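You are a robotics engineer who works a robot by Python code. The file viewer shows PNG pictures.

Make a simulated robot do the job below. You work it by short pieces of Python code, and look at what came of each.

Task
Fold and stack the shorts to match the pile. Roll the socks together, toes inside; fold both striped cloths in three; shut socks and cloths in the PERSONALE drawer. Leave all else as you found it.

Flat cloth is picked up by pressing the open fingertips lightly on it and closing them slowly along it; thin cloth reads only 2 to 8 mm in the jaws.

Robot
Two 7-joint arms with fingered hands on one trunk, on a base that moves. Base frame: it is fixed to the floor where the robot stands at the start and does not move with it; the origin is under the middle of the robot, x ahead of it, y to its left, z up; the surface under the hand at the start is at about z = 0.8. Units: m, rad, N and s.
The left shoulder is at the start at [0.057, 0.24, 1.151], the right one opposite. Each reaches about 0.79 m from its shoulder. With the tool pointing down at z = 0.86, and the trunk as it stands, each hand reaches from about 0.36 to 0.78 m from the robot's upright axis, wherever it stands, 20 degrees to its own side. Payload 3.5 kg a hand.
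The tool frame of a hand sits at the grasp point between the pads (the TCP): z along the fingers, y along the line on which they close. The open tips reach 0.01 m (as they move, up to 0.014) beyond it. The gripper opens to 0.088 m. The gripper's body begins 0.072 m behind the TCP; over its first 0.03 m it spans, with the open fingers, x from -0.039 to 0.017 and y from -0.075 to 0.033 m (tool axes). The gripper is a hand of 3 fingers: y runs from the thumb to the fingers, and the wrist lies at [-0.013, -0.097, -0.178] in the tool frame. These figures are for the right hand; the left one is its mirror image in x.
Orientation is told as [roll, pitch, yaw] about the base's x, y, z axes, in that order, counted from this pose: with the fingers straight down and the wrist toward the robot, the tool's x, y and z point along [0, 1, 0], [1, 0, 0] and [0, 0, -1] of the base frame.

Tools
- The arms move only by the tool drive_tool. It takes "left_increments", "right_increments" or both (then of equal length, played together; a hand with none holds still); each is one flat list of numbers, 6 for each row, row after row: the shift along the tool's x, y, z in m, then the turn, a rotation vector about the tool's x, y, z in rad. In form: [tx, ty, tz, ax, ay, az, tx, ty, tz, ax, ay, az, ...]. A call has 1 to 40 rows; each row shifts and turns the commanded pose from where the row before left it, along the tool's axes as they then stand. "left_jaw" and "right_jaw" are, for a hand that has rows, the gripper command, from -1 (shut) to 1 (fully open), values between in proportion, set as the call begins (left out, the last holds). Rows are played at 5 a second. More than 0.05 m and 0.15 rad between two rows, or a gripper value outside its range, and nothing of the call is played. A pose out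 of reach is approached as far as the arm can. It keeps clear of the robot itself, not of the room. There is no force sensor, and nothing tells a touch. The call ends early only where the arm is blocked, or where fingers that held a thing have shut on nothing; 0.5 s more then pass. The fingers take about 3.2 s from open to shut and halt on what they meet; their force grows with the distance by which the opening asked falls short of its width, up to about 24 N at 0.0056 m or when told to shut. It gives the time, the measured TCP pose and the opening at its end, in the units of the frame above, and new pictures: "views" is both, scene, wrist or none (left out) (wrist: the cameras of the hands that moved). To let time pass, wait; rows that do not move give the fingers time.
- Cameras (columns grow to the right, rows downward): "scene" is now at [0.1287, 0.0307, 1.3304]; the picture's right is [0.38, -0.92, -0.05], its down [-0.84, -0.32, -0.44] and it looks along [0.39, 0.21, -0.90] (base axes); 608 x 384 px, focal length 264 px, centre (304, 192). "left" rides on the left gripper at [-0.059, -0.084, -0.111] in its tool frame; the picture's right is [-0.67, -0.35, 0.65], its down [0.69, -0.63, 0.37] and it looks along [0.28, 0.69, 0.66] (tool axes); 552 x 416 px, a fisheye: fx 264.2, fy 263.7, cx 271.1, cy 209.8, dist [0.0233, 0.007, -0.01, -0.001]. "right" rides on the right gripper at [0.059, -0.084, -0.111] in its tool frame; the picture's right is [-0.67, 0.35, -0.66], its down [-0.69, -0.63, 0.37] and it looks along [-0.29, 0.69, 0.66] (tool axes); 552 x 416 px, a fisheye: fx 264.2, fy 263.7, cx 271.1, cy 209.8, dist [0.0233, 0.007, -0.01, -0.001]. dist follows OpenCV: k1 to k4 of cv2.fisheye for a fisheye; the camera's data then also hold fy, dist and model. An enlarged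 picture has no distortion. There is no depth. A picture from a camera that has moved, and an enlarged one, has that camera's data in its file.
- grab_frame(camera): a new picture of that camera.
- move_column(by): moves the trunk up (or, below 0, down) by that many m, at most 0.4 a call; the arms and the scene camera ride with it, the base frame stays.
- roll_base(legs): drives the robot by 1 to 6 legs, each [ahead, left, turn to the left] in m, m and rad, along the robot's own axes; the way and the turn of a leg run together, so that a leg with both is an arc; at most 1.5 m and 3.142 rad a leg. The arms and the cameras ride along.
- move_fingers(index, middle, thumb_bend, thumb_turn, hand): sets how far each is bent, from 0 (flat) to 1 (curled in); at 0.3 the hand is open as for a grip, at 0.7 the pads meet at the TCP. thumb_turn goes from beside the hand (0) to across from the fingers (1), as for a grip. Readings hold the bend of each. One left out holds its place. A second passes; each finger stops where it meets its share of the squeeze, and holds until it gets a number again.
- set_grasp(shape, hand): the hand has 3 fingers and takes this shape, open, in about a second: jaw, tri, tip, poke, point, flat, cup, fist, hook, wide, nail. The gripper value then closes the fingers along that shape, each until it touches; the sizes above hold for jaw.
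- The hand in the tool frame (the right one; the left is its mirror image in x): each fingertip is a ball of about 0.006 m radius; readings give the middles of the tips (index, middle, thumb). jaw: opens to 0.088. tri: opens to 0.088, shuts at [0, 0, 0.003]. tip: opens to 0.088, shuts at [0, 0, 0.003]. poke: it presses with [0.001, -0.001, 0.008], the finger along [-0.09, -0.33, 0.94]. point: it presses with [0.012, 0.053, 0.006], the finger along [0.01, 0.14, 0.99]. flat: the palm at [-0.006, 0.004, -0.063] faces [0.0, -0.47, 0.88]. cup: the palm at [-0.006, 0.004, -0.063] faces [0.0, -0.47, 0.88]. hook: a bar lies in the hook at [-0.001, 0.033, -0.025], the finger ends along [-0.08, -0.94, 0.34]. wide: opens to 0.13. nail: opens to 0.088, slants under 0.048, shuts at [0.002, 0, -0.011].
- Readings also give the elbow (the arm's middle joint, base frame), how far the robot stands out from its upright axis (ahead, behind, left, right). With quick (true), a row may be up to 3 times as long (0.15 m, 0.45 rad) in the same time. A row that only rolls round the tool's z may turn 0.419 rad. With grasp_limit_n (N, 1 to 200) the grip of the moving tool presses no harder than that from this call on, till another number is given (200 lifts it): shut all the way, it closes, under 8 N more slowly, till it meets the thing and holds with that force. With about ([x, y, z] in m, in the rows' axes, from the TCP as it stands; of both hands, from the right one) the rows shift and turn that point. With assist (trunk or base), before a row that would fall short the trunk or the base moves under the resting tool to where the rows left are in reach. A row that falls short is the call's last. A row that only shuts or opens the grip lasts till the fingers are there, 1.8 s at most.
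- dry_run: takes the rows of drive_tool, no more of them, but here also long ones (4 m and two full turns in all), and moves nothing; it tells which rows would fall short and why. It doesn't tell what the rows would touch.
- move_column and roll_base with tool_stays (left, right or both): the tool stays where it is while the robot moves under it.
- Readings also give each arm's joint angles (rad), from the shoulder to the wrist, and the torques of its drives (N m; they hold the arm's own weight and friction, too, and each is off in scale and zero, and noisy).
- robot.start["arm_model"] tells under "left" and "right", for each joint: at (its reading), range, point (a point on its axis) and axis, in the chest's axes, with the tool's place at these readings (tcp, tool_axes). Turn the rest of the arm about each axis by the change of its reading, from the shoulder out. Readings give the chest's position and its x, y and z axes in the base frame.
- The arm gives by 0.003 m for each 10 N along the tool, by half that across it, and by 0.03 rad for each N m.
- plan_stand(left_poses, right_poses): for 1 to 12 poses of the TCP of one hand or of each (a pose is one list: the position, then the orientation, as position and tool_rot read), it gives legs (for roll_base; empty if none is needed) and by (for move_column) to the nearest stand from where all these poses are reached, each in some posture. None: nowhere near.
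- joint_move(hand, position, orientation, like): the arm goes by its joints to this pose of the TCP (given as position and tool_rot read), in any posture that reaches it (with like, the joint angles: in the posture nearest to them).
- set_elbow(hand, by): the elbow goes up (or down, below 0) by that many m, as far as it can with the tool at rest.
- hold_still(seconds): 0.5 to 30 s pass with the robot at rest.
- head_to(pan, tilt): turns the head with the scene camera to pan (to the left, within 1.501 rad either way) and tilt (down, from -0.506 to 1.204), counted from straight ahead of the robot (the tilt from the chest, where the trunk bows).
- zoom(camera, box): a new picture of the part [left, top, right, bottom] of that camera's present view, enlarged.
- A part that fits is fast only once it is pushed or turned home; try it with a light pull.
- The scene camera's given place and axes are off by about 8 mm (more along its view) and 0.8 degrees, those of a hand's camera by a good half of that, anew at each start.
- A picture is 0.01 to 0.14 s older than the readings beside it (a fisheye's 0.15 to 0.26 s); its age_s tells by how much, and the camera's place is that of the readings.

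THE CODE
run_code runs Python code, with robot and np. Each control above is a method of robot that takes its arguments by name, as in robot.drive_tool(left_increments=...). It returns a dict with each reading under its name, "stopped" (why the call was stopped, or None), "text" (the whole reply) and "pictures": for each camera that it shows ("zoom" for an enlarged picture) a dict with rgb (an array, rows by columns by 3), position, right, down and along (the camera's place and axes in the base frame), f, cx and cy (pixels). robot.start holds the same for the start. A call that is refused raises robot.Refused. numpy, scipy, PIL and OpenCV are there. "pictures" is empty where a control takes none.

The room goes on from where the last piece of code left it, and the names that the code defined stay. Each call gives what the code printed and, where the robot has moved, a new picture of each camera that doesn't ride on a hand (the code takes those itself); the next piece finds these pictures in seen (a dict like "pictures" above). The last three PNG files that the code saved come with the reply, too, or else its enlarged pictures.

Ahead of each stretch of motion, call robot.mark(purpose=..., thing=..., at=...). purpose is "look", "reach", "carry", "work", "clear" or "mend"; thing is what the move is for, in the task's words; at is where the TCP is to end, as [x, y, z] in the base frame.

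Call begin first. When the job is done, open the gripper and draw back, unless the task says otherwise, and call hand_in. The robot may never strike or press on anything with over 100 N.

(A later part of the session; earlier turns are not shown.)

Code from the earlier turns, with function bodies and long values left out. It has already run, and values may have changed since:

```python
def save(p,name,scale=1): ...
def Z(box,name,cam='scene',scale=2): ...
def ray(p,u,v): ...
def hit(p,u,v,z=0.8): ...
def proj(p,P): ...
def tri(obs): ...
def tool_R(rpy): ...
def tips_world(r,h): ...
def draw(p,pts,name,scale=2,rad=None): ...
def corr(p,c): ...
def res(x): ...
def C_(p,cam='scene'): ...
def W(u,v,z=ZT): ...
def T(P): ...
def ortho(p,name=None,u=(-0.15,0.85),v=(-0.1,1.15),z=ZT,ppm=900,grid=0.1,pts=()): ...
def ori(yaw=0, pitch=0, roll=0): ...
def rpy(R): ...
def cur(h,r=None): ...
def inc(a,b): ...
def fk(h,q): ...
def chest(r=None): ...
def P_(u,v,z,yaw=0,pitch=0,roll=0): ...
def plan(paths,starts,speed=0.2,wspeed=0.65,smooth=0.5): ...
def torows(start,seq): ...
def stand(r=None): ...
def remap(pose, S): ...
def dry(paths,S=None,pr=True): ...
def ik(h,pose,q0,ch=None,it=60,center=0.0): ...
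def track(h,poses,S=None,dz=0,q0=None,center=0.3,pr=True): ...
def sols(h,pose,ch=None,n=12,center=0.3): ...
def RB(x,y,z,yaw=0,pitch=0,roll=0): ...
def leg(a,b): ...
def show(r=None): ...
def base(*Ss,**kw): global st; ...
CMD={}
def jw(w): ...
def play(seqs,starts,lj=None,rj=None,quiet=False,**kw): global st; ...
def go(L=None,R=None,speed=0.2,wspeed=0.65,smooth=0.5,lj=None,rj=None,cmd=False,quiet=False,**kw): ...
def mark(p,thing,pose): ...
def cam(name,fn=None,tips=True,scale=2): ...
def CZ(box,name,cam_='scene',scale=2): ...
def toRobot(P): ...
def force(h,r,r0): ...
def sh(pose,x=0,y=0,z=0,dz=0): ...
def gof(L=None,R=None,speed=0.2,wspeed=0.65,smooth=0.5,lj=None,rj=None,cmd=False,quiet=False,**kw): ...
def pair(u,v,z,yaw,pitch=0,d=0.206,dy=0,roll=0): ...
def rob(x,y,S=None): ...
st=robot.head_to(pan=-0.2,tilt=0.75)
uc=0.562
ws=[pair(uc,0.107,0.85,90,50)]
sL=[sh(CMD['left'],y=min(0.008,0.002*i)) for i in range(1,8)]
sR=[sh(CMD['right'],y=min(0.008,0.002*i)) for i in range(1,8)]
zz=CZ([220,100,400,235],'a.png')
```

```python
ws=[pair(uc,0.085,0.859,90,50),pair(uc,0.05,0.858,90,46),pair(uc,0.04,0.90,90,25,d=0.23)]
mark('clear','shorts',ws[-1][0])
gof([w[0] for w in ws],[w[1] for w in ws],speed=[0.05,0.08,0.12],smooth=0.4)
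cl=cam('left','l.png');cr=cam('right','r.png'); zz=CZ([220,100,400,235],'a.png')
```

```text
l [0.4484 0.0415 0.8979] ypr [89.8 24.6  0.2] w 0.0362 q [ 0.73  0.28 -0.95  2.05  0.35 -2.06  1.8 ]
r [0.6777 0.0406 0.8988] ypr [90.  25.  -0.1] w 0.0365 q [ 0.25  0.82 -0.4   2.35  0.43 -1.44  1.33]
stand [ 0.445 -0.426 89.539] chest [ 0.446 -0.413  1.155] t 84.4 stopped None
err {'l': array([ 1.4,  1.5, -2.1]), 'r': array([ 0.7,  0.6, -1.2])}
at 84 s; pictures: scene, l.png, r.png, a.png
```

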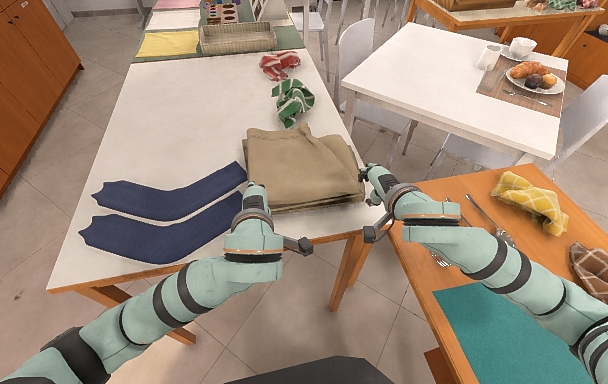

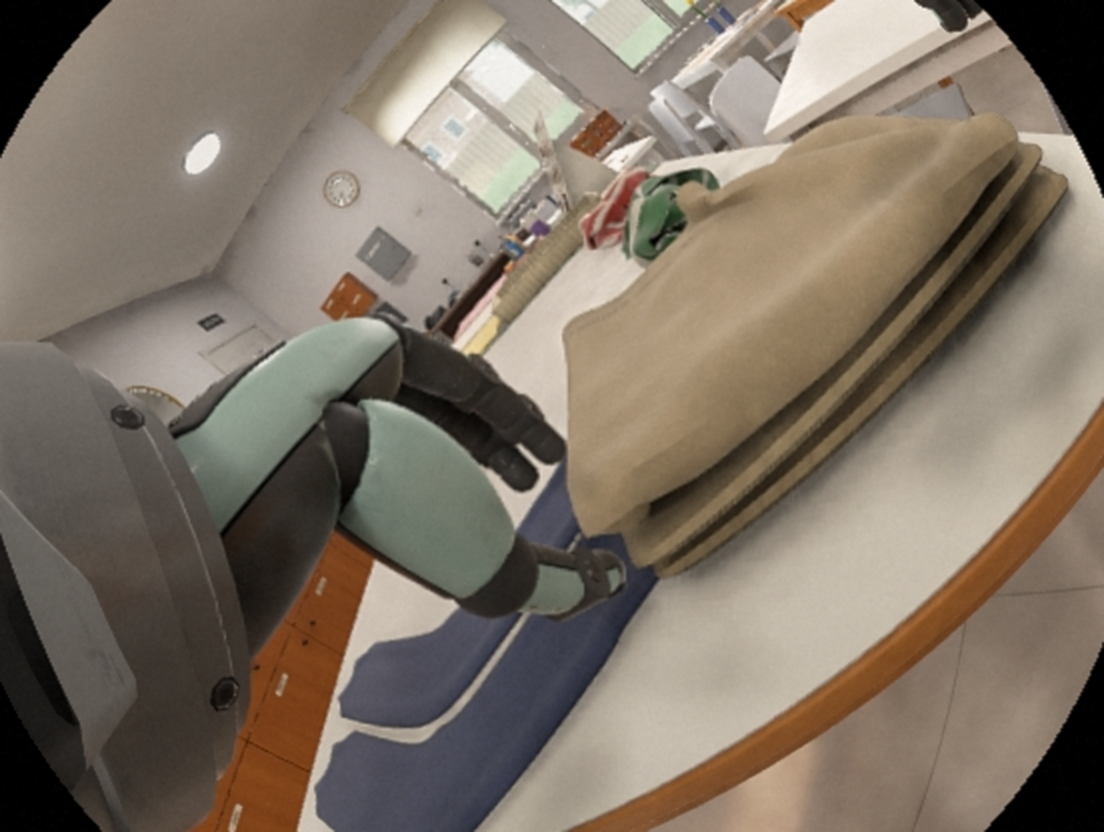

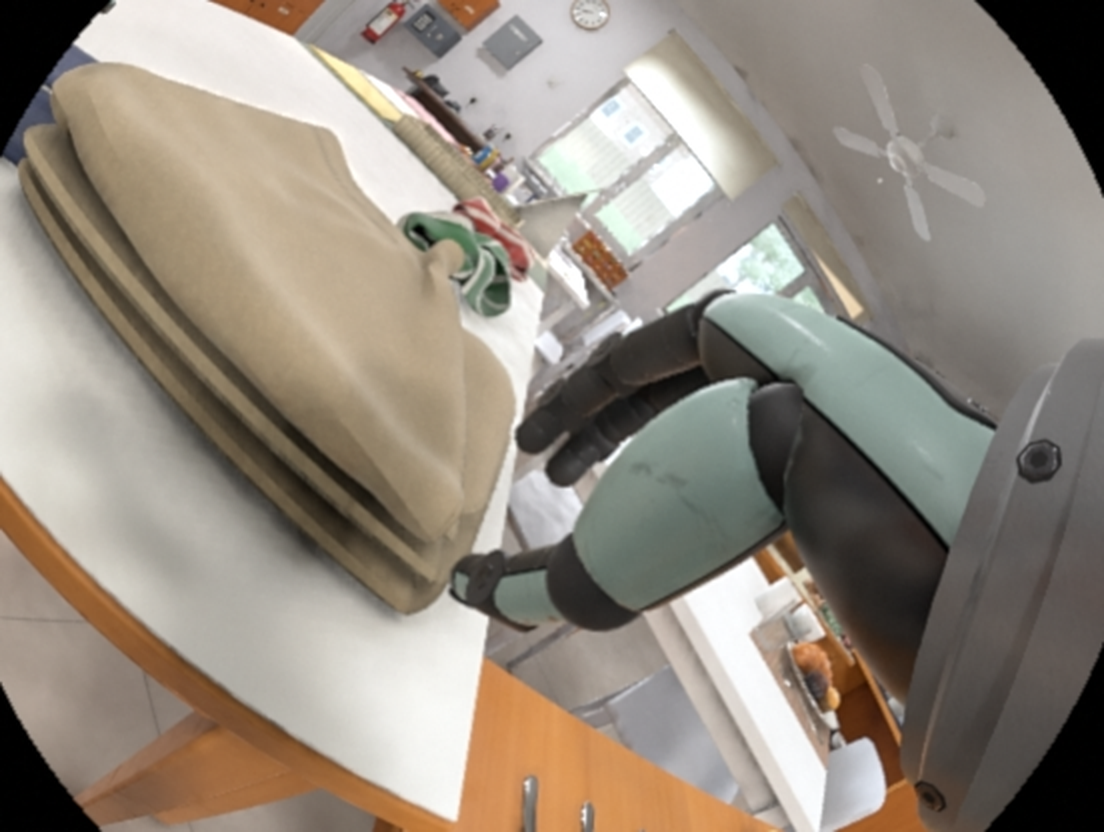

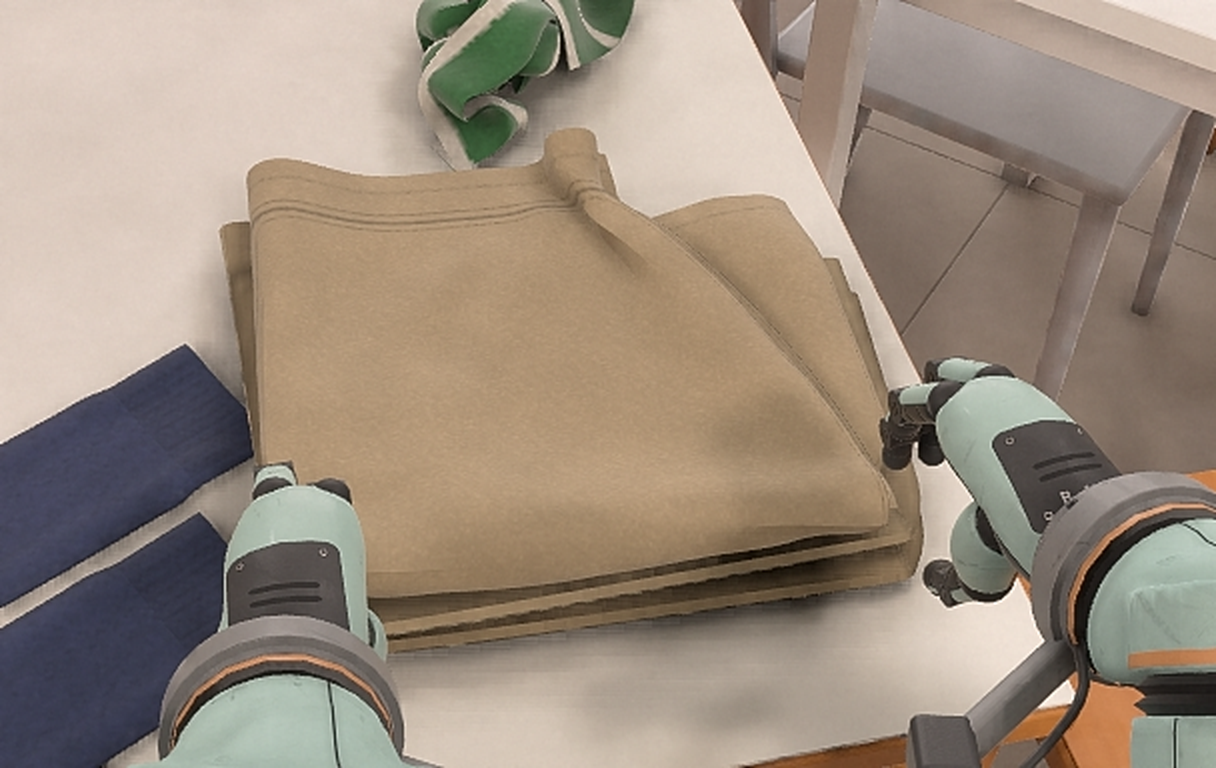

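```python
for a,b in [((572,130),(452,241)),((270,160),(328,128))]:
    X,e=tri([(zz,a[0]/2,a[1]/2),(cr,b[0]/2,b[1]/2)]); print(T(X),e)
zs=CZ([60,140,280,280],'a.png'); ortho(zs,'b.png',z=0.806,u=(-0.05,0.5),v=(-0.05,0.4),ppm=1800,grid=0.05); ortho(zz,'c.png',z=0.845,u=(0.35,0.8),v=(0.0,0.45),ppm=2000,grid=0.05);
```

```text
[0.5985 0.3269 0.8742] [np.float64(0.0026), np.float64(0.0026)]
[0.4494 0.3529 0.8598] [np.float64(0.0009), np.float64(0.0009)]
at 84 s; pictures: a.png, b.png, c.png
```

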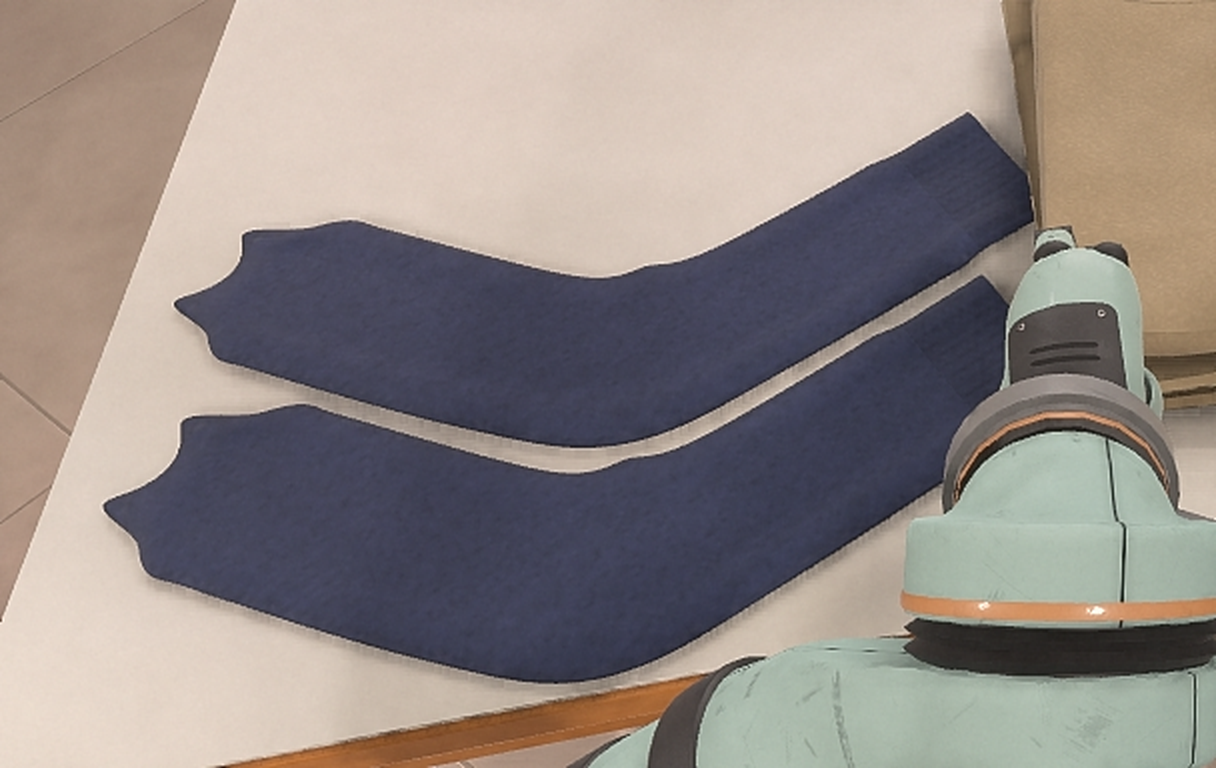

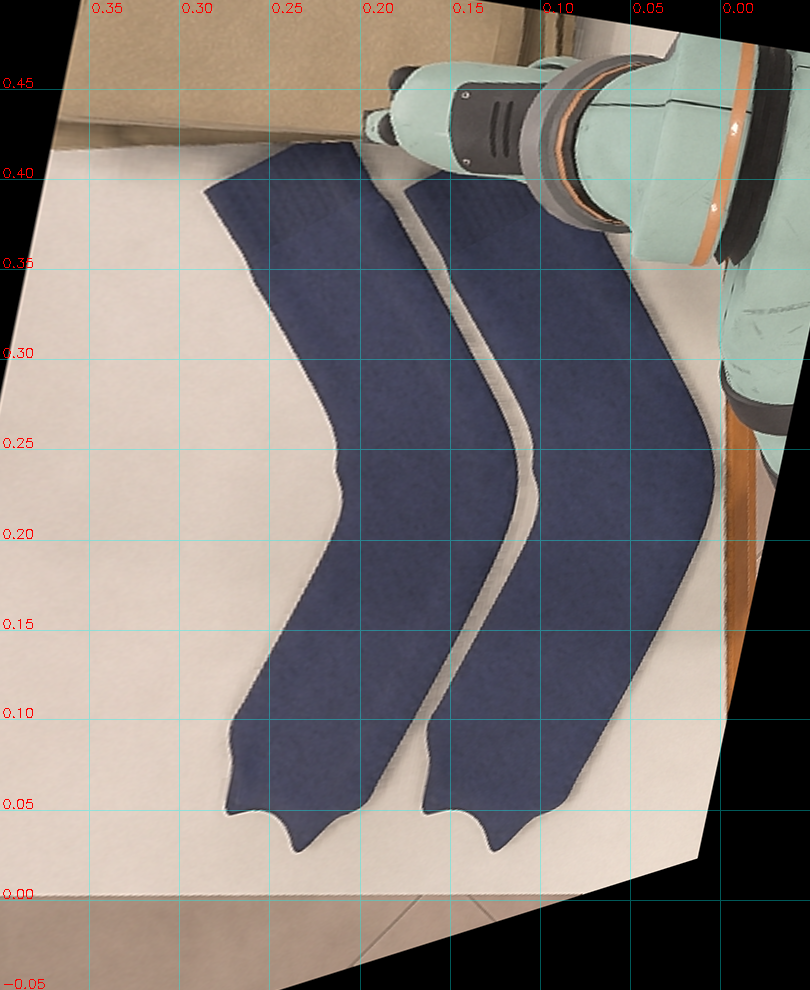

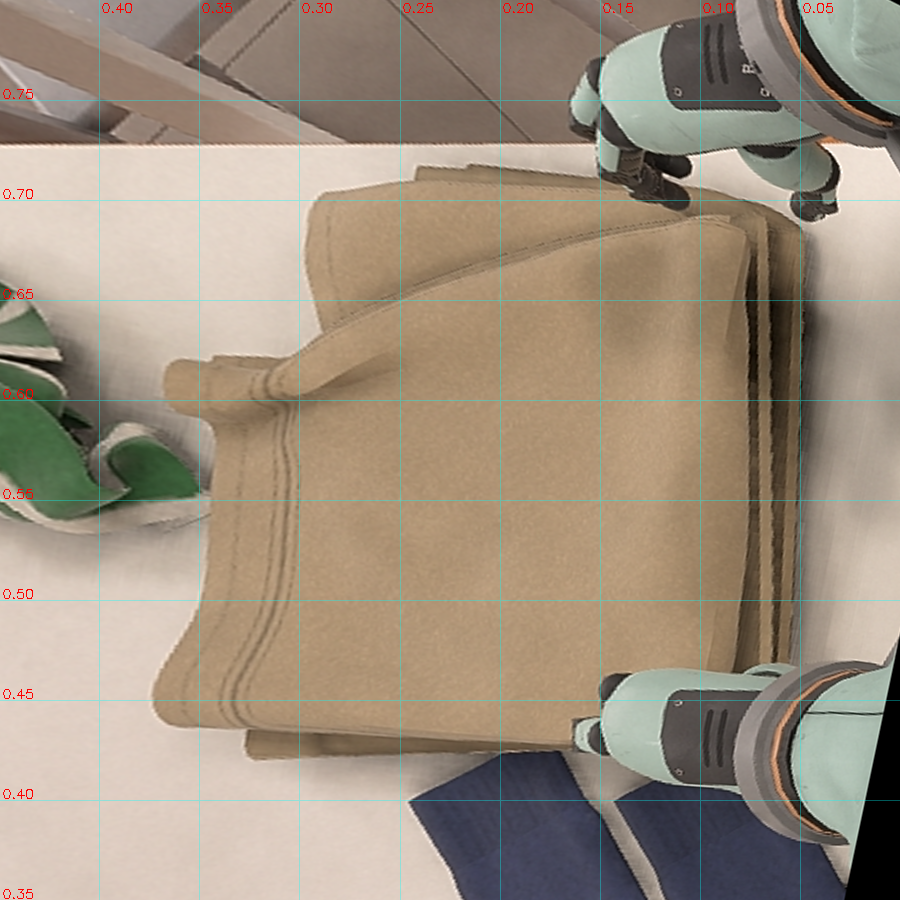

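```python
S4=(0.33,-0.36,90)
Rp=[P_(0.56,0.30,0.90,80,20),P_(0.575,0.33,0.86,80,20),P_(0.635,0.33,0.858,80,20),P_(0.55,0.22,0.92,70,10),P_(0.372,0.122,0.86,40),P_(0.372,0.122,0.81,35),P_(0.372,0.232,0.83,35)]
dry({'right':Rp},S4); track('right',Rp,S4)
Lp=[P_(0.2,0.11,0.89,30,10),P_(0.06,0.125,0.86,-20),P_(0.06,0.125,0.81,-20),P_(0.06,0.235,0.82,-20),P_(0.09,0.22,0.83,-25,-70),P_(0.15,0.19,0.82,-25,20),P_(0.2,0.17,0.84,-20,-70),P_(0.25,0.165,0.82,5,20),P_(0.28,0.175,0.85,10,-70),P_(0.33,0.2,0.85,25,-50)]
dry({'left':Lp},S4); track('left',Lp,S4);
```

```text
right hand would fall short: row 5, 6, 7 (row 5: the arm would meet the other arm; short by 0.026 m and 0.07 rad; another posture of the arm reaches the last pose; with assist the robot looks for a place from which the rows are in reach)
r [ 0.76  0.5  -0.36  1.55  0.45 -1.38  1.14] err 0.000 0.000 elbow [ 1.16 -0.09  0.95] wrist [0.96 0.1  1.03]
r [ 0.81  0.49 -0.39  1.32  0.37 -1.15  1.08] err 0.000 0.000 elbow [ 1.15 -0.09  0.96] wrist [0.97 0.13 0.99]
r [ 0.77  0.59 -0.35  1.29  0.45 -1.04  0.96] err 0.000 0.000 elbow [ 1.18 -0.09  0.97] wrist [1.02 0.15 0.99]
r [ 0.68  0.27 -0.16  1.83  0.54 -2.01  1.29] err 0.000 0.000 elbow [ 1.12 -0.13  0.92] wrist [0.95 0.04 1.08]
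r [ 0.6  -0.4  -0.24  1.59 -0.05 -2.35  1.92] err 0.012 0.025 elbow [ 0.95 -0.25  0.91] wrist [ 0.77 -0.06  1.03]
r [ 0.56 -0.4  -0.24  1.46 -0.13 -2.23  2.02] err 0.006 0.011 elbow [ 0.96 -0.26  0.91] wrist [ 0.76 -0.06  0.99]
r [ 1.04 -0.29 -0.02  0.91 -0.04 -2.03  2.04] err 0.000 0.000 elbow [ 0.93 -0.16  0.98] wrist [0.72 0.04 1.01]
left hand would fall short: row 4, 9, 10 (row 4: the arm is stretched; short by 0.015 m and 0.0 rad; the last pose is in reach with the trunk moved by -0.15 m; with assist the robot looks for a place from which the rows are in reach)
l [ 0.81  1.07 -0.81  1.98  1.54 -0.9   0.12] err 0.000 0.000 elbow [ 0.4  -0.38  1.05] wrist [ 0.55 -0.13  1.05]
l [ 0.88  0.97 -0.67  1.35  2.42 -1.87 -0.93] err 0.000 0.000 elbow [ 0.41 -0.35  1.05] wrist [ 0.41 -0.06  1.04]
l [ 0.8   0.87 -0.61  1.25  2.3  -1.87 -1.01] err 0.000 0.000 elbow [ 0.43 -0.34  1.01] wrist [ 0.41 -0.06  0.99]
l [ 1.22  0.38  0.56  0.33  1.15 -2.25 -1.32] err 0.017 0.041 elbow [ 0.53 -0.21  1.06] wrist [0.38 0.03 1.  ]
l [ 1.27  0.58 -1.32  1.23  1.45 -1.94 -0.4 ] err 0.000 0.000 elbow [ 0.51 -0.22  1.06] wrist [0.64 0.02 0.98]
l [ 1.28  0.33  0.83  0.09  1.17 -2.32 -1.33] err 0.008 0.028 elbow [ 0.53 -0.2   1.07] wrist [0.42 0.03 0.96]
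l [-1.15 -0.4  -2.57  0.03 -2.86  2.86 -3.  ] err 1.026 1.798 elbow [ 0.92 -0.65  1.07] wrist [ 1.12 -0.82  0.94]
l [-1.15 -0.4  -2.57  0.03 -2.86  2.86 -3.  ] err 1.023 3.005 elbow [ 0.92 -0.65  1.07] wrist [ 1.12 -0.82  0.94]
l [-1.15 -0.4  -2.57  0.03 -2.86  2.86 -3.  ] err 1.025 1.715 elbow [ 0.92 -0.65  1.07] wrist [ 1.12 -0.82  0.94]
l [-1.15 -0.4  -2.57  0.03 -2.86  2.86 -3.  ] err 1.050 2.066 elbow [ 0.92 -0.65  1.07] wrist [ 1.12 -0.82  0.94]
at 84 s; pictures: scene
```

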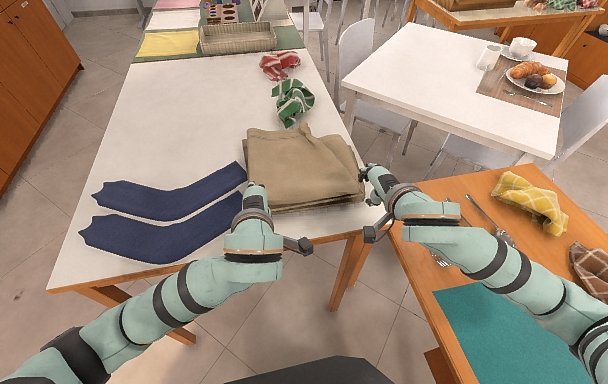

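```python
S4=(0.28,-0.28,90)
Rp=[P_(0.56,0.32,0.89,95,10),P_(0.575,0.33,0.86,95,10),P_(0.635,0.33,0.858,100,10),P_(0.55,0.22,0.93,140,0),P_(0.355,0.113,0.88,205),P_(0.355,0.113,0.81,205),P_(0.355,0.223,0.83,205)]
Lp=[P_(0.2,0.18,0.89,50,10),P_(0.17,0.17,0.89,30,10),P_(0.13,0.15,0.89,10,5),P_(0.1,0.14,0.88,-10,0),P_(0.06,0.125,0.86,-20),P_(0.06,0.125,0.81,-20),P_(0.06,0.235,0.82,-20)]
dry({'left':Lp,'right':Rp},S4)
Lp2=Lp+[P_(0.09,0.22,0.83,-25,-70),P_(0.15,0.19,0.82,-25,20),P_(0.2,0.17,0.84,-20,-70),P_(0.25,0.165,0.82,5,20),P_(0.28,0.175,0.85,10,-70),P_(0.30,0.19,0.85,25,-50)]
Rp2=Rp+[P_(0.55,0.2,0.95,150)]*6
dry({'left':Lp2,'right':Rp2},S4)
```

```text
every row is in reach
every row is in reach
at 84 s; pictures: scene
```

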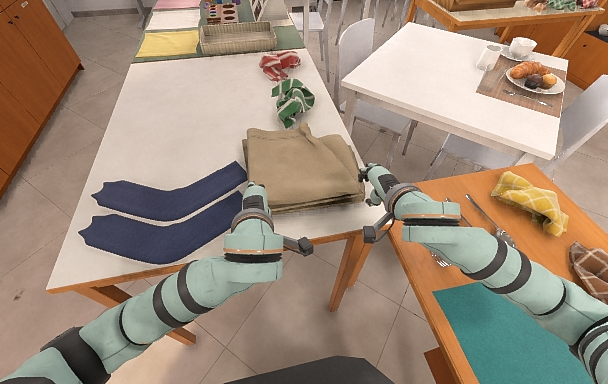

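```python
mark('reach','socks',W(0.283,0.19,0.90))
base(S4)
st=robot.head_to(pan=0.0,tilt=0.9)
c=C_(st['pictures']['scene']); save(c,'b.png',2)
cr=cam('right','r.png')
```

```text
l [0.2786 0.1887 0.8983] ypr [90.3 24.6  0.2] w 0.0362 q [ 0.73  0.28 -0.95  2.05  0.35 -2.06  1.8 ]
r [0.5082 0.1902 0.8989] ypr [90.5 24.9 -0.2] w 0.0365 q [ 0.25  0.82 -0.4   2.35  0.43 -1.45  1.33]
stand [ 0.277 -0.276 90.055] chest [ 0.28  -0.265  1.155] t 86.7 stopped None
at 88 s; pictures: scene, b.png, r.png
```

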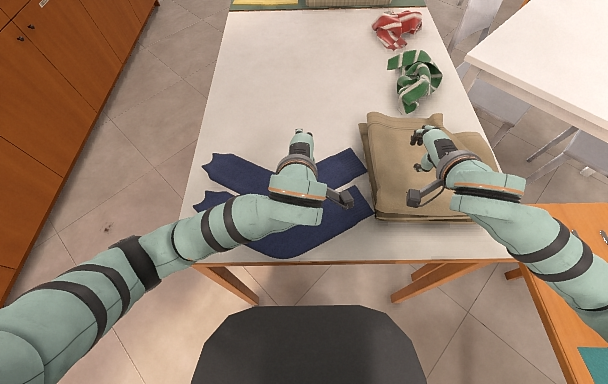

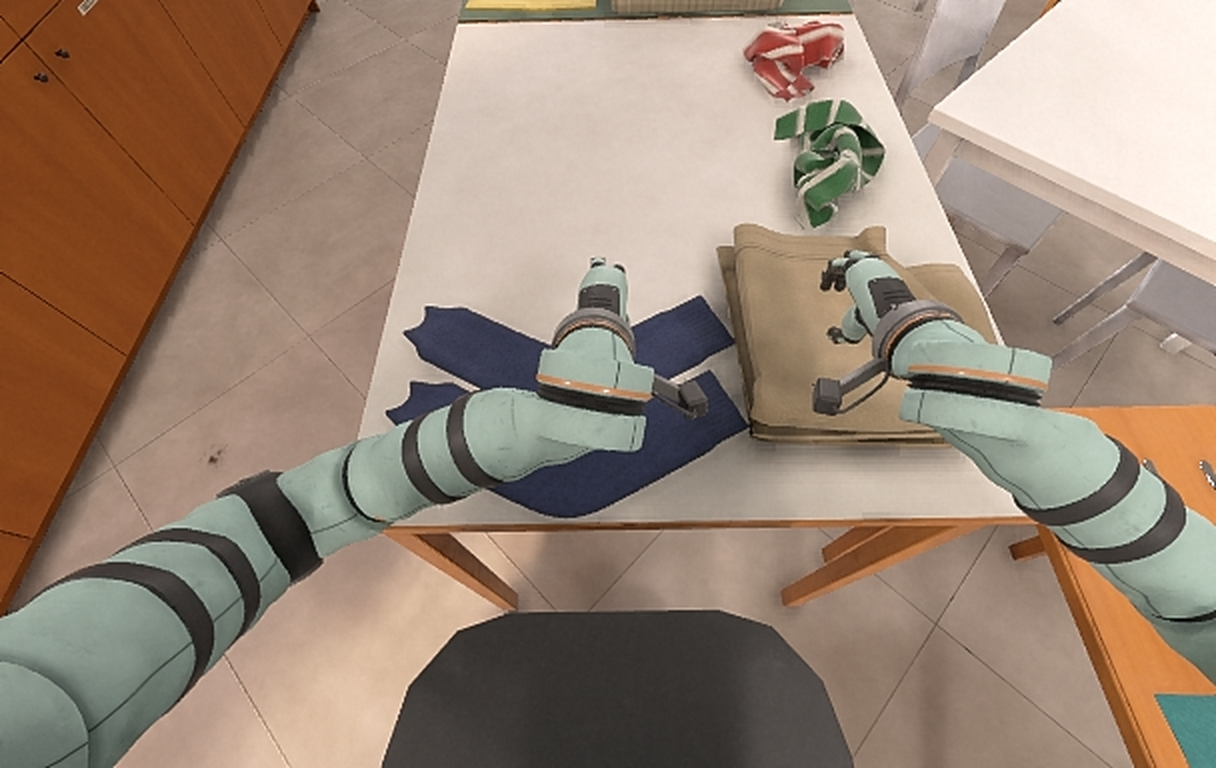

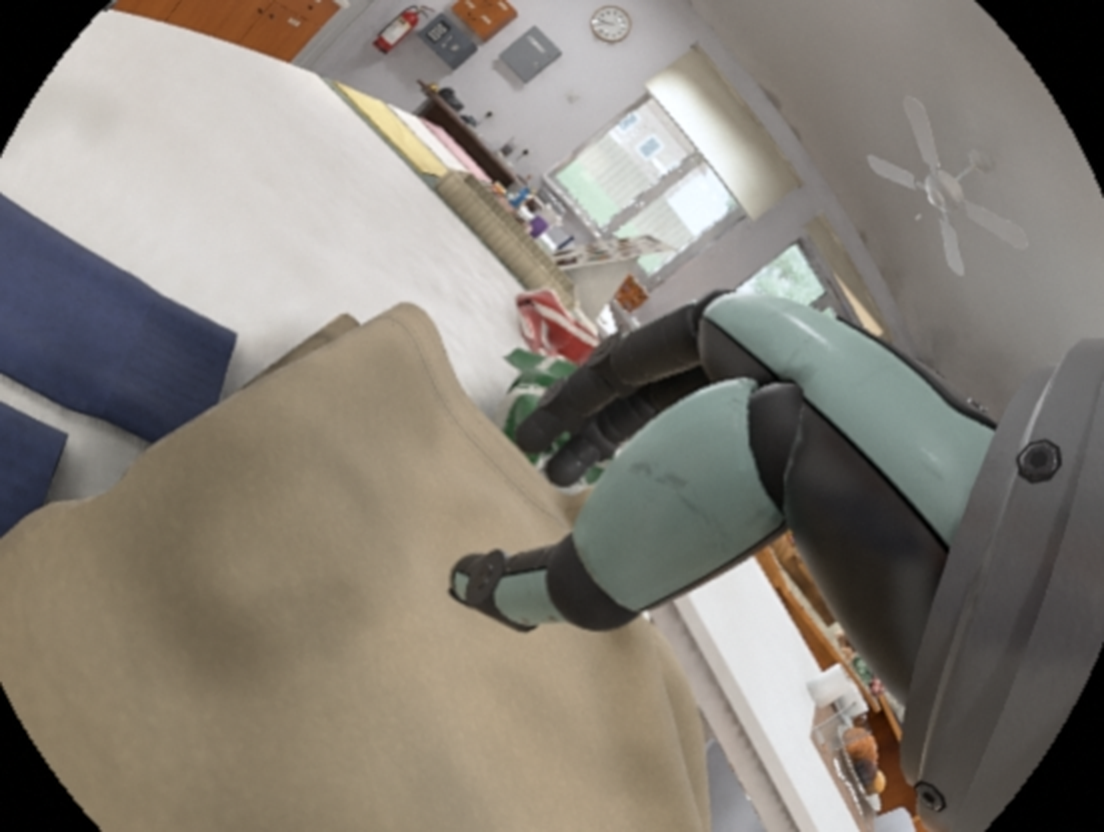

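```python
zq=CZ([385,95,465,145],'a.png'); zgr=CZ([365,42,480,117],'b.png'); zrd=CZ([350,0,450,63],'c.png')
```

```text
at 88 s; pictures: a.png, b.png, c.png
```

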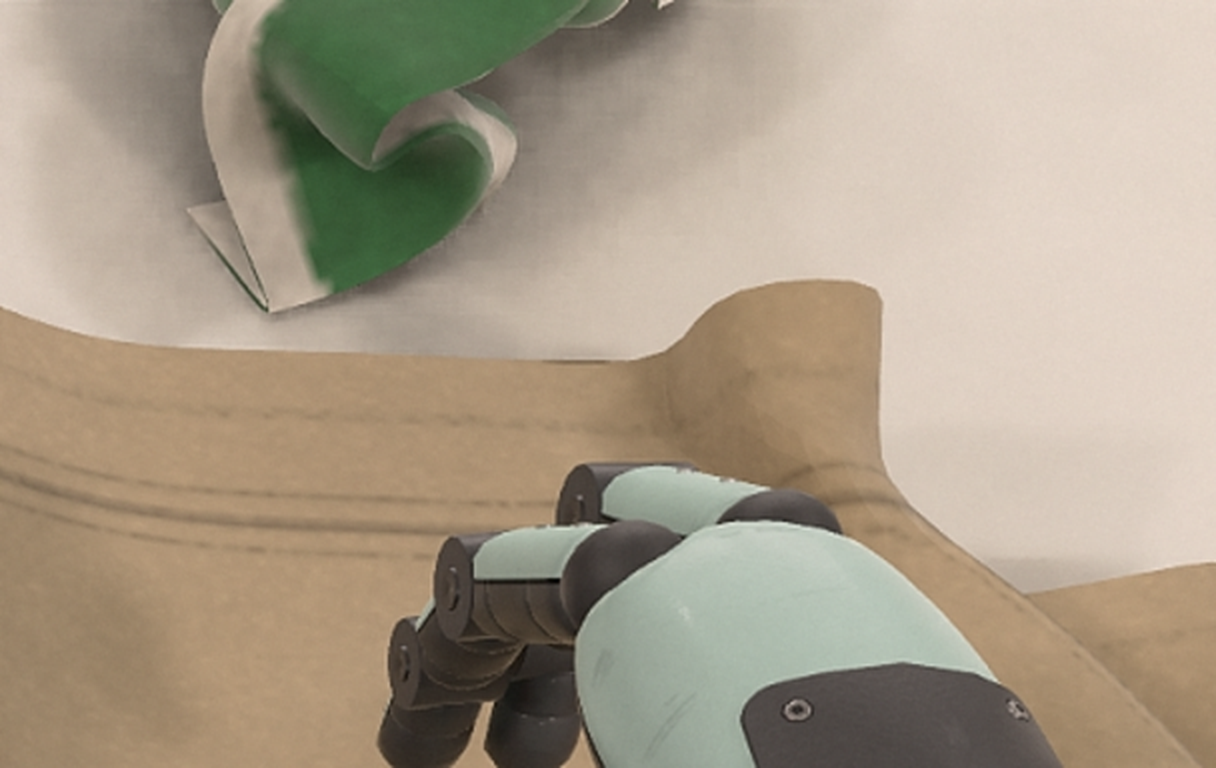

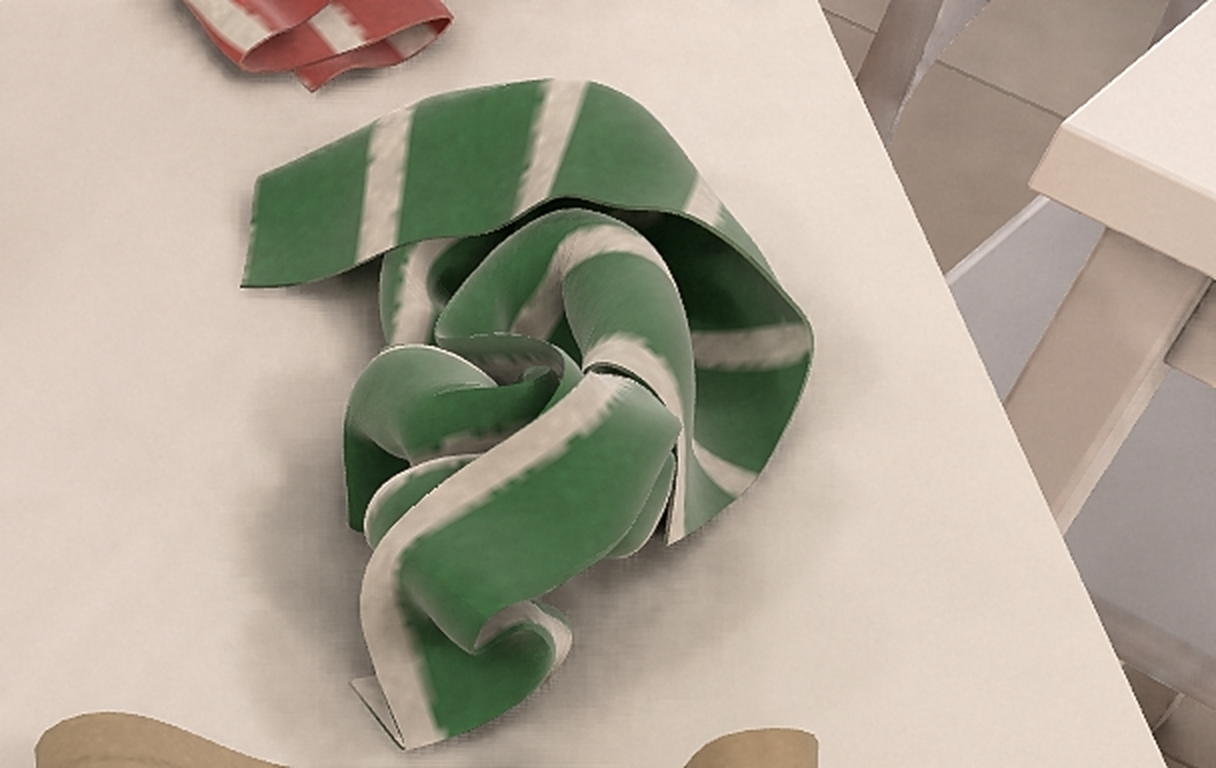

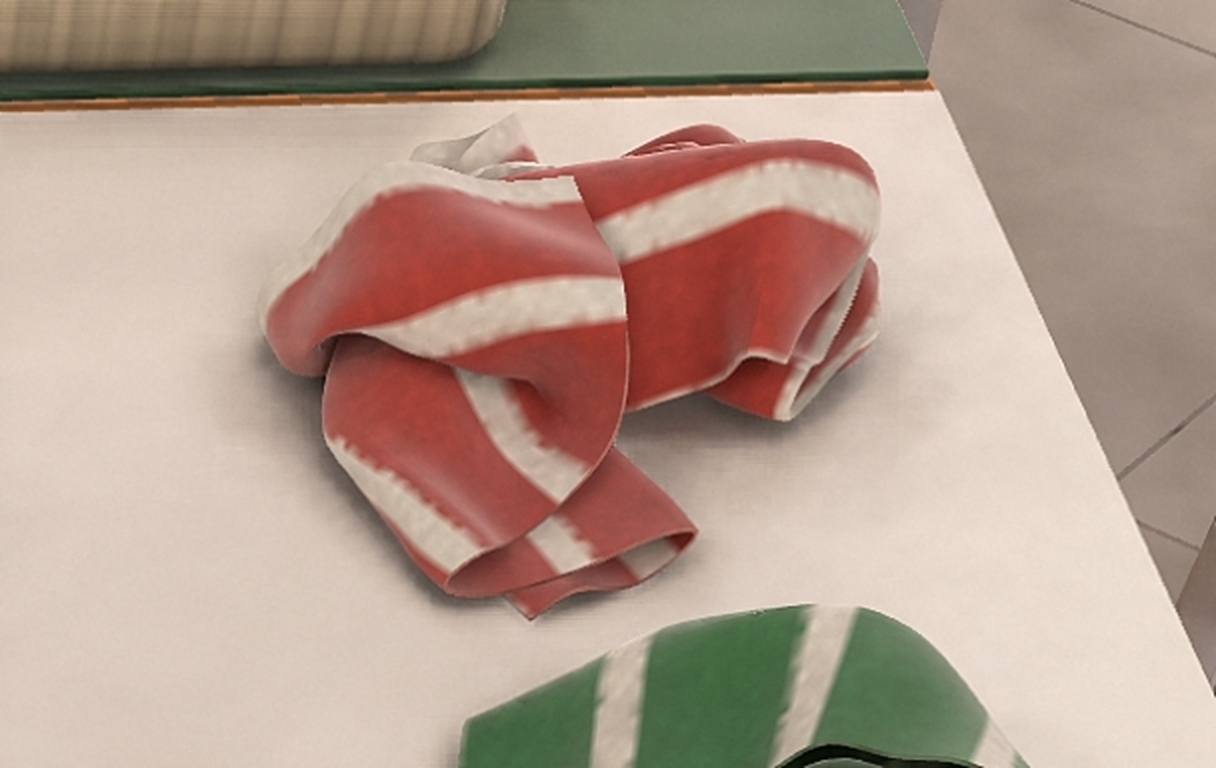

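```python
mark('work','shorts',P_(0.625,0.335,0.853))
Rp=[P_(0.57,0.325,0.89,95,10),P_(0.58,0.335,0.864,95,3),P_(0.605,0.335,0.854,95,0),P_(0.625,0.335,0.852,95,0),P_(0.62,0.325,0.895,100,0)]
Lp=[P_(0.17,0.165,0.89,45,10),P_(0.13,0.15,0.885,20,5),P_(0.105,0.14,0.88,5,2),P_(0.085,0.13,0.875,-8,0),P_(0.068,0.122,0.86,-25,0)]
gof(Lp,Rp,speed=[0.2,0.1,0.1,0.1,0.12],lj=jw(0.05),rj=jw(0.012),smooth=0.4)
zq=CZ([385,90,475,147],'a.png'); cl=cam('left','l.png')
```

```text
l [0.0677 0.1228 0.8599] ypr [-25.3   0.2   0.3] w 0.0482 q [ 0.97  1.2  -1.04  1.83  2.39 -1.4  -0.98]
r [0.6197 0.325  0.8955] ypr [99.9 -0.3 -0.2] w 0.0108 q [ 0.77  0.99 -0.44  1.51  1.34 -1.33  0.64]
stand [ 0.277 -0.276 90.055] chest [ 0.28  -0.264  1.154] t 91.9 stopped None
err {'l': array([-0.3,  0.8, -0.1]), 'r': array([-0.3, -0. ,  0.5])}
at 92 s; pictures: scene, a.png, l.png
```

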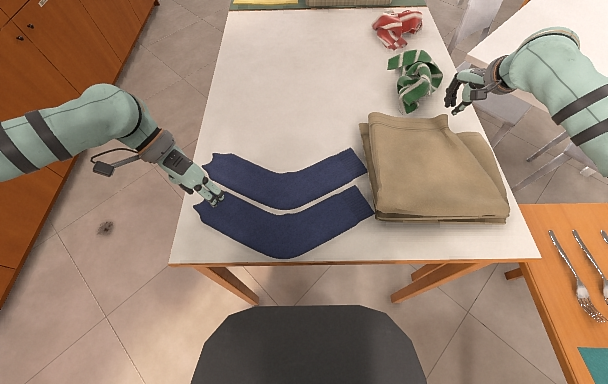

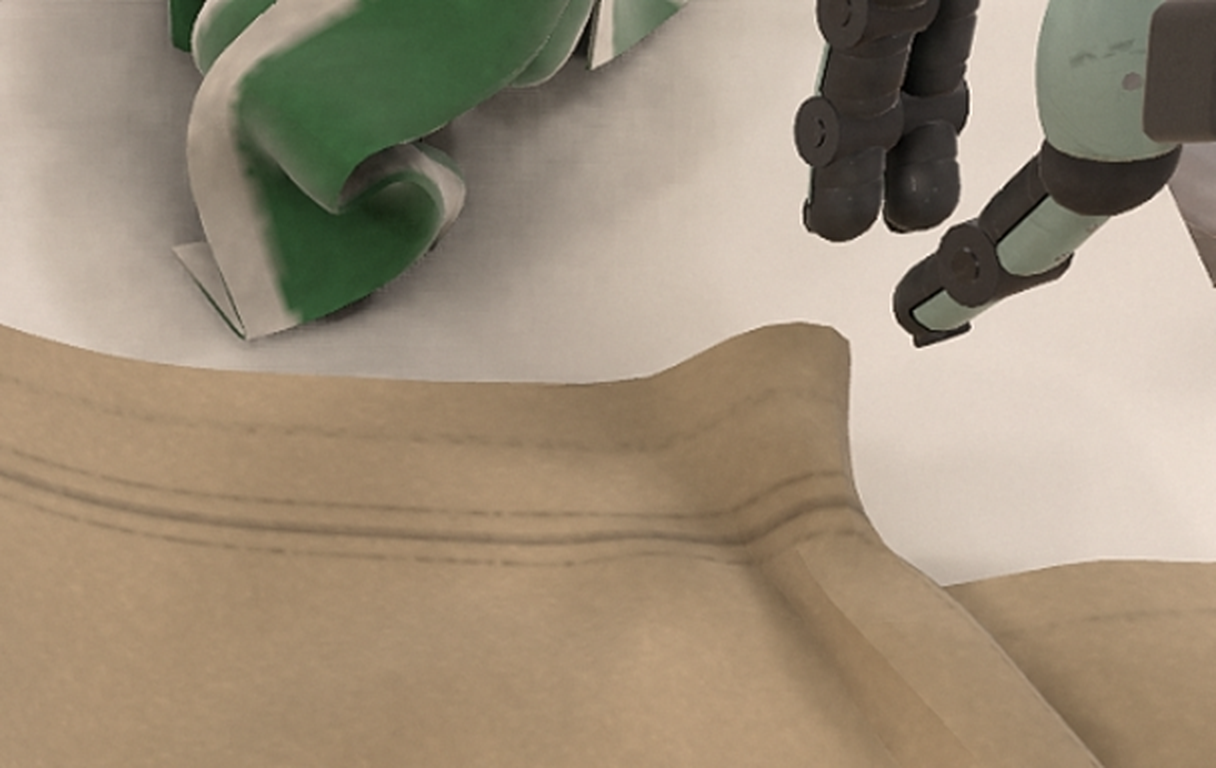

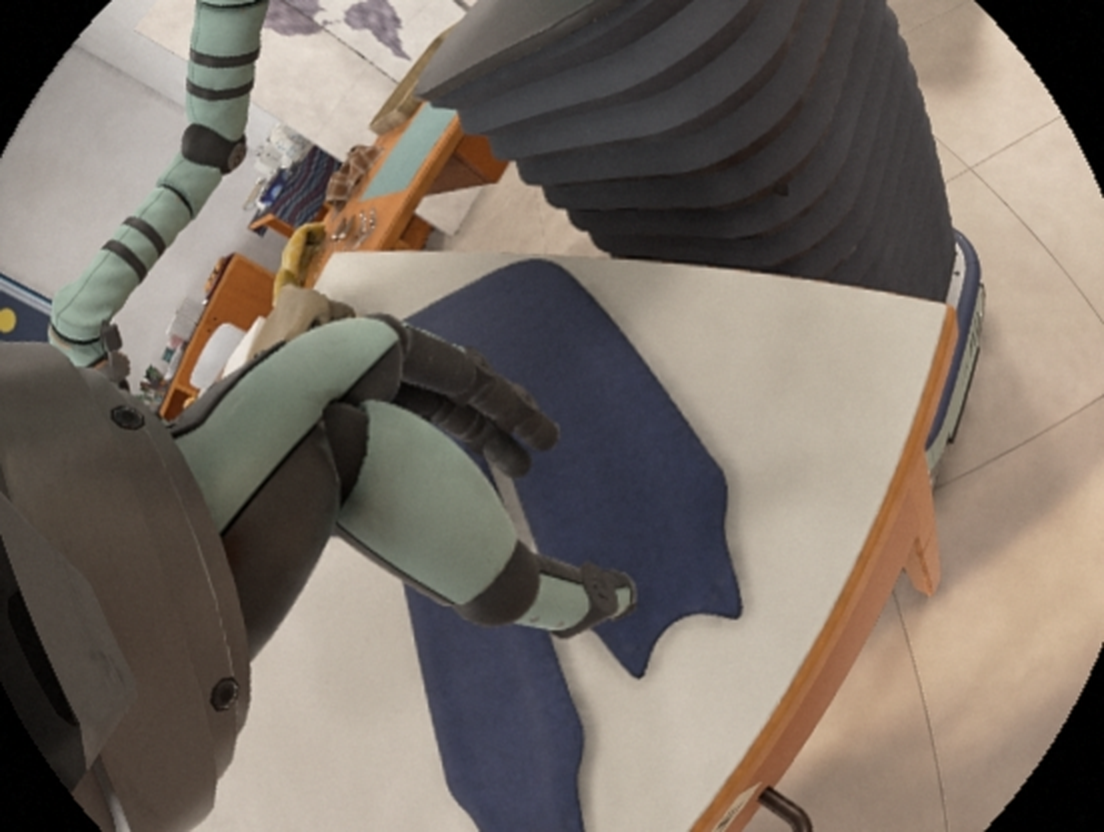

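```python
mark('reach','socks',P_(0.06,0.136,0.811))
Rp=[P_(0.48,0.19,0.925,160),P_(0.365,0.11,0.885,208),P_(0.362,0.108,0.825,210)]
Lp=[P_(0.064,0.13,0.85,-27),P_(0.06,0.135,0.835,-28),P_(0.06,0.136,0.825,-28)]
gof(Lp,Rp,speed=[0.2,0.2,0.12],rj=jw(0.05),smooth=0.4)
s1=st
gof([P_(0.06,0.136,0.8105,-28)],[P_(0.362,0.108,0.811,210)],speed=0.04,smooth=0.2)
print(force('left',st,s1),force('right',st,s1))
cl=cam('left','l.png');cr=cam('right','r.png')
```

```text
l [0.0592 0.1358 0.8248] ypr [-27.7  -0.   -0.3] w 0.0482 q [ 0.95  1.12 -1.06  1.69  2.38 -1.46 -1.08]
r [0.3614 0.1079 0.825 ] ypr [-150.1   -0.1   -0.1] w 0.0487 q [ 0.78  0.67 -0.76  1.79  2.05 -1.74 -0.58]
stand [ 0.277 -0.276 90.055] chest [ 0.279 -0.265  1.155] t 96.6 stopped None
err {'l': array([-0.8, -0.2, -0.2]), 'r': array([-0.6, -0.1,  0. ])}
l [0.0605 0.1358 0.812 ] ypr [-28.2  -0.1   0.2] w 0.0482 q [ 0.93  1.1  -1.06  1.66  2.35 -1.44 -1.11]
r [0.3626 0.1077 0.8117] ypr [-150.2   -0.    -0.1] w 0.049 q [ 0.76  0.66 -0.76  1.76  2.02 -1.73 -0.62]
stand [ 0.277 -0.276 90.055] chest [ 0.279 -0.265  1.155] t 97.6 stopped None
err {'l': array([ 0.5, -0.2,  1.5]), 'r': array([ 0.6, -0.3,  0.7])}
[-0.5644 -0.3647  2.9061] [ 2.1648 -0.019   3.9014]
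at 98 s; pictures: scene, l.png, r.png
```

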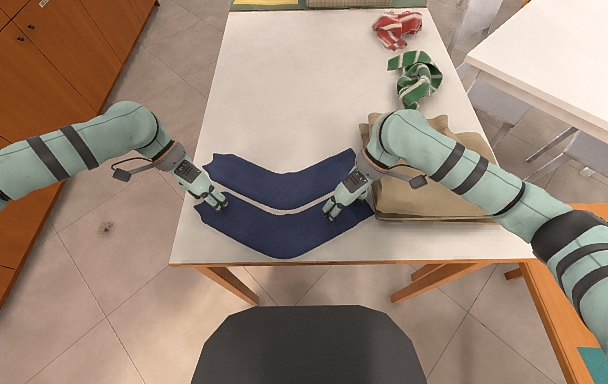

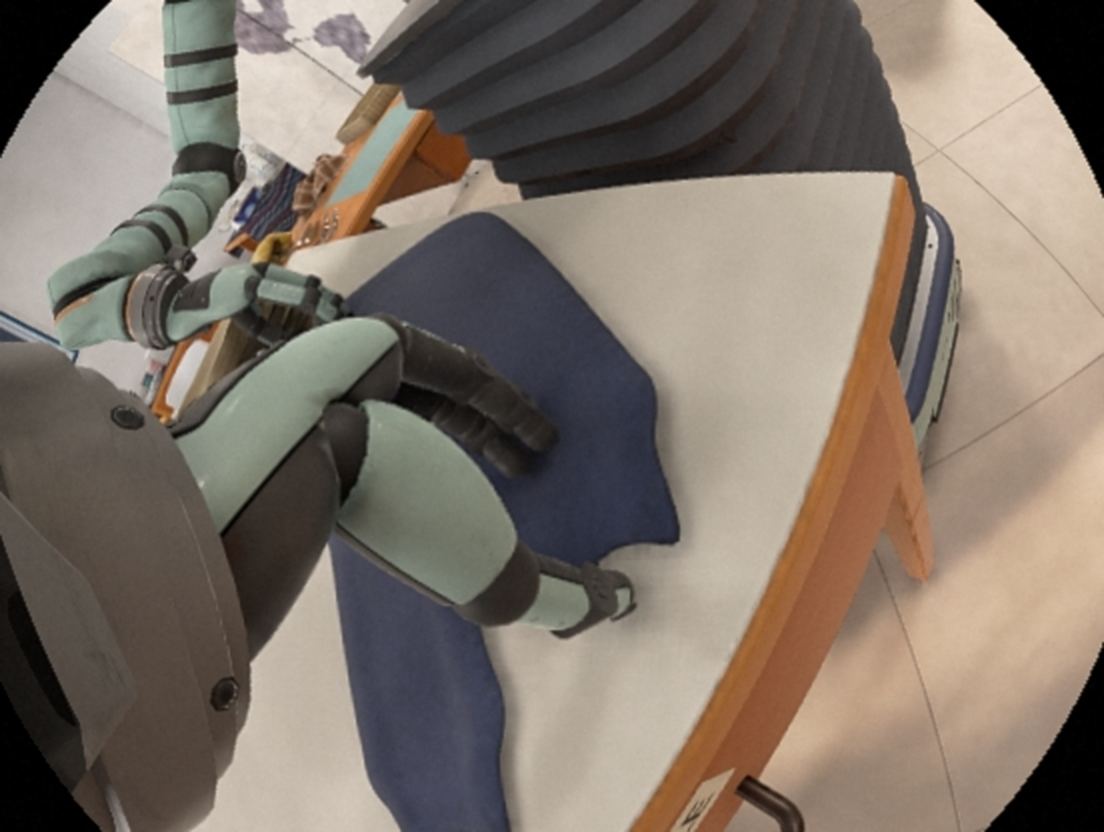

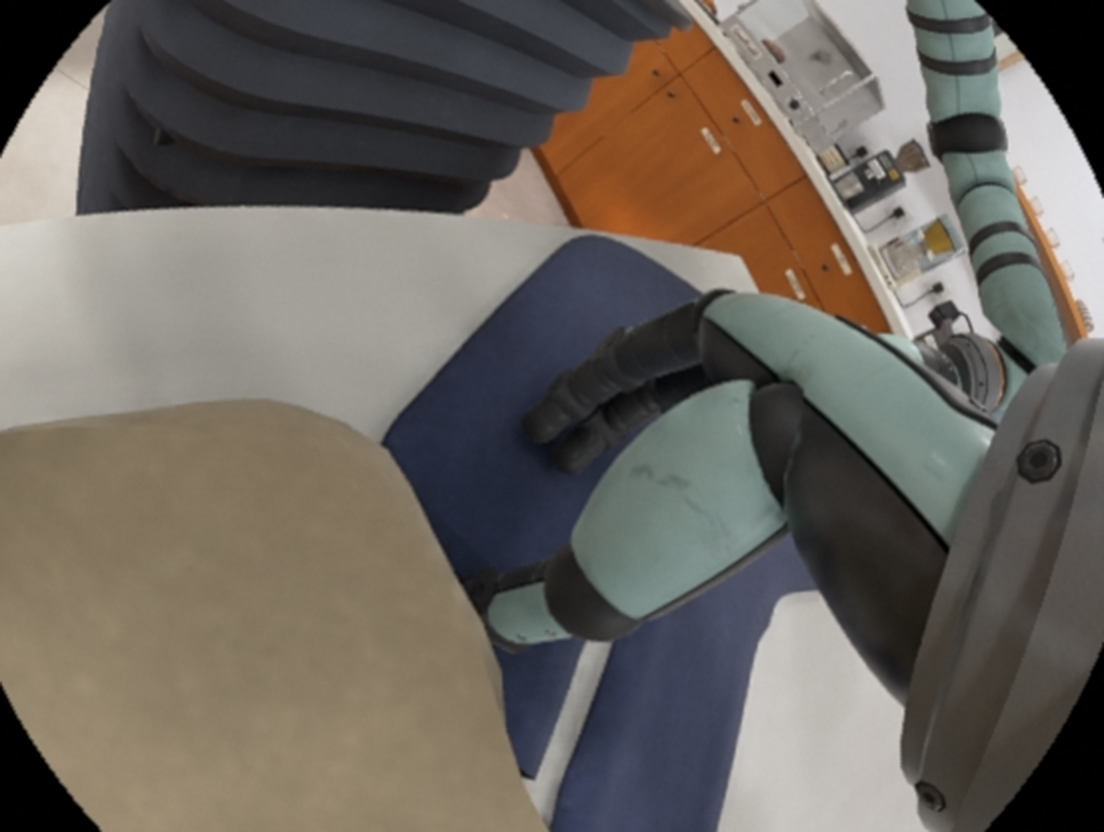

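```python
def closeto(hs,n=11,shift=None,dz=None,jaw=-1,**kw):
    seqs={}
    for h in hs:
        s=(shift or {}).get(h,0); z=(dz or {}).get(h,0)
        seqs[h]=[sh(CMD[h],y=np.sign(s)*min(abs(s),0.0027*i),dz=z*min(1,i/3)) for i in range(1,n+1)]
    return play(seqs,dict(CMD),lj=jaw if 'left' in hs else None,rj=jaw if 'right' in hs else None,**kw)
mark('work','socks',sh(CMD['left'],y=0.024))
closeto(['left','right'],shift={'left':0.024,'right':0.024})
print(st['left_fingertips'],st['right_fingertips'])
cl=cam('left','l.png');cr=cam('right','r.png')
```

```text
l [0.0819 0.1245 0.8121] ypr [-28.2  -0.2   0.2] w 0.0 q [ 0.95  1.09 -1.1   1.73  2.31 -1.38 -1.06]
r [0.3422 0.096  0.8126] ypr [-150.2   -0.1   -0.2] w 0.0 q [ 0.77  0.63 -0.79  1.79  1.98 -1.71 -0.56]
stand [ 0.277 -0.276 90.055] chest [ 0.279 -0.265  1.154] t 100.4 stopped None
err {'l': array([ 0.7, -0.3,  1.6]), 'r': array([ 0.9, -0. ,  1.6])}
[[-0.0057, 0.003, 0.0036], [0.0088, 0.0023, 0.0035], [0.0003, -0.0084, 0.0036]] [[0.0048, 0.002, 0.0029], [-0.0099, 0.0036, 0.0042], [0.0002, -0.0096, 0.0039]]
at 101 s; pictures: scene, l.png, r.png
```

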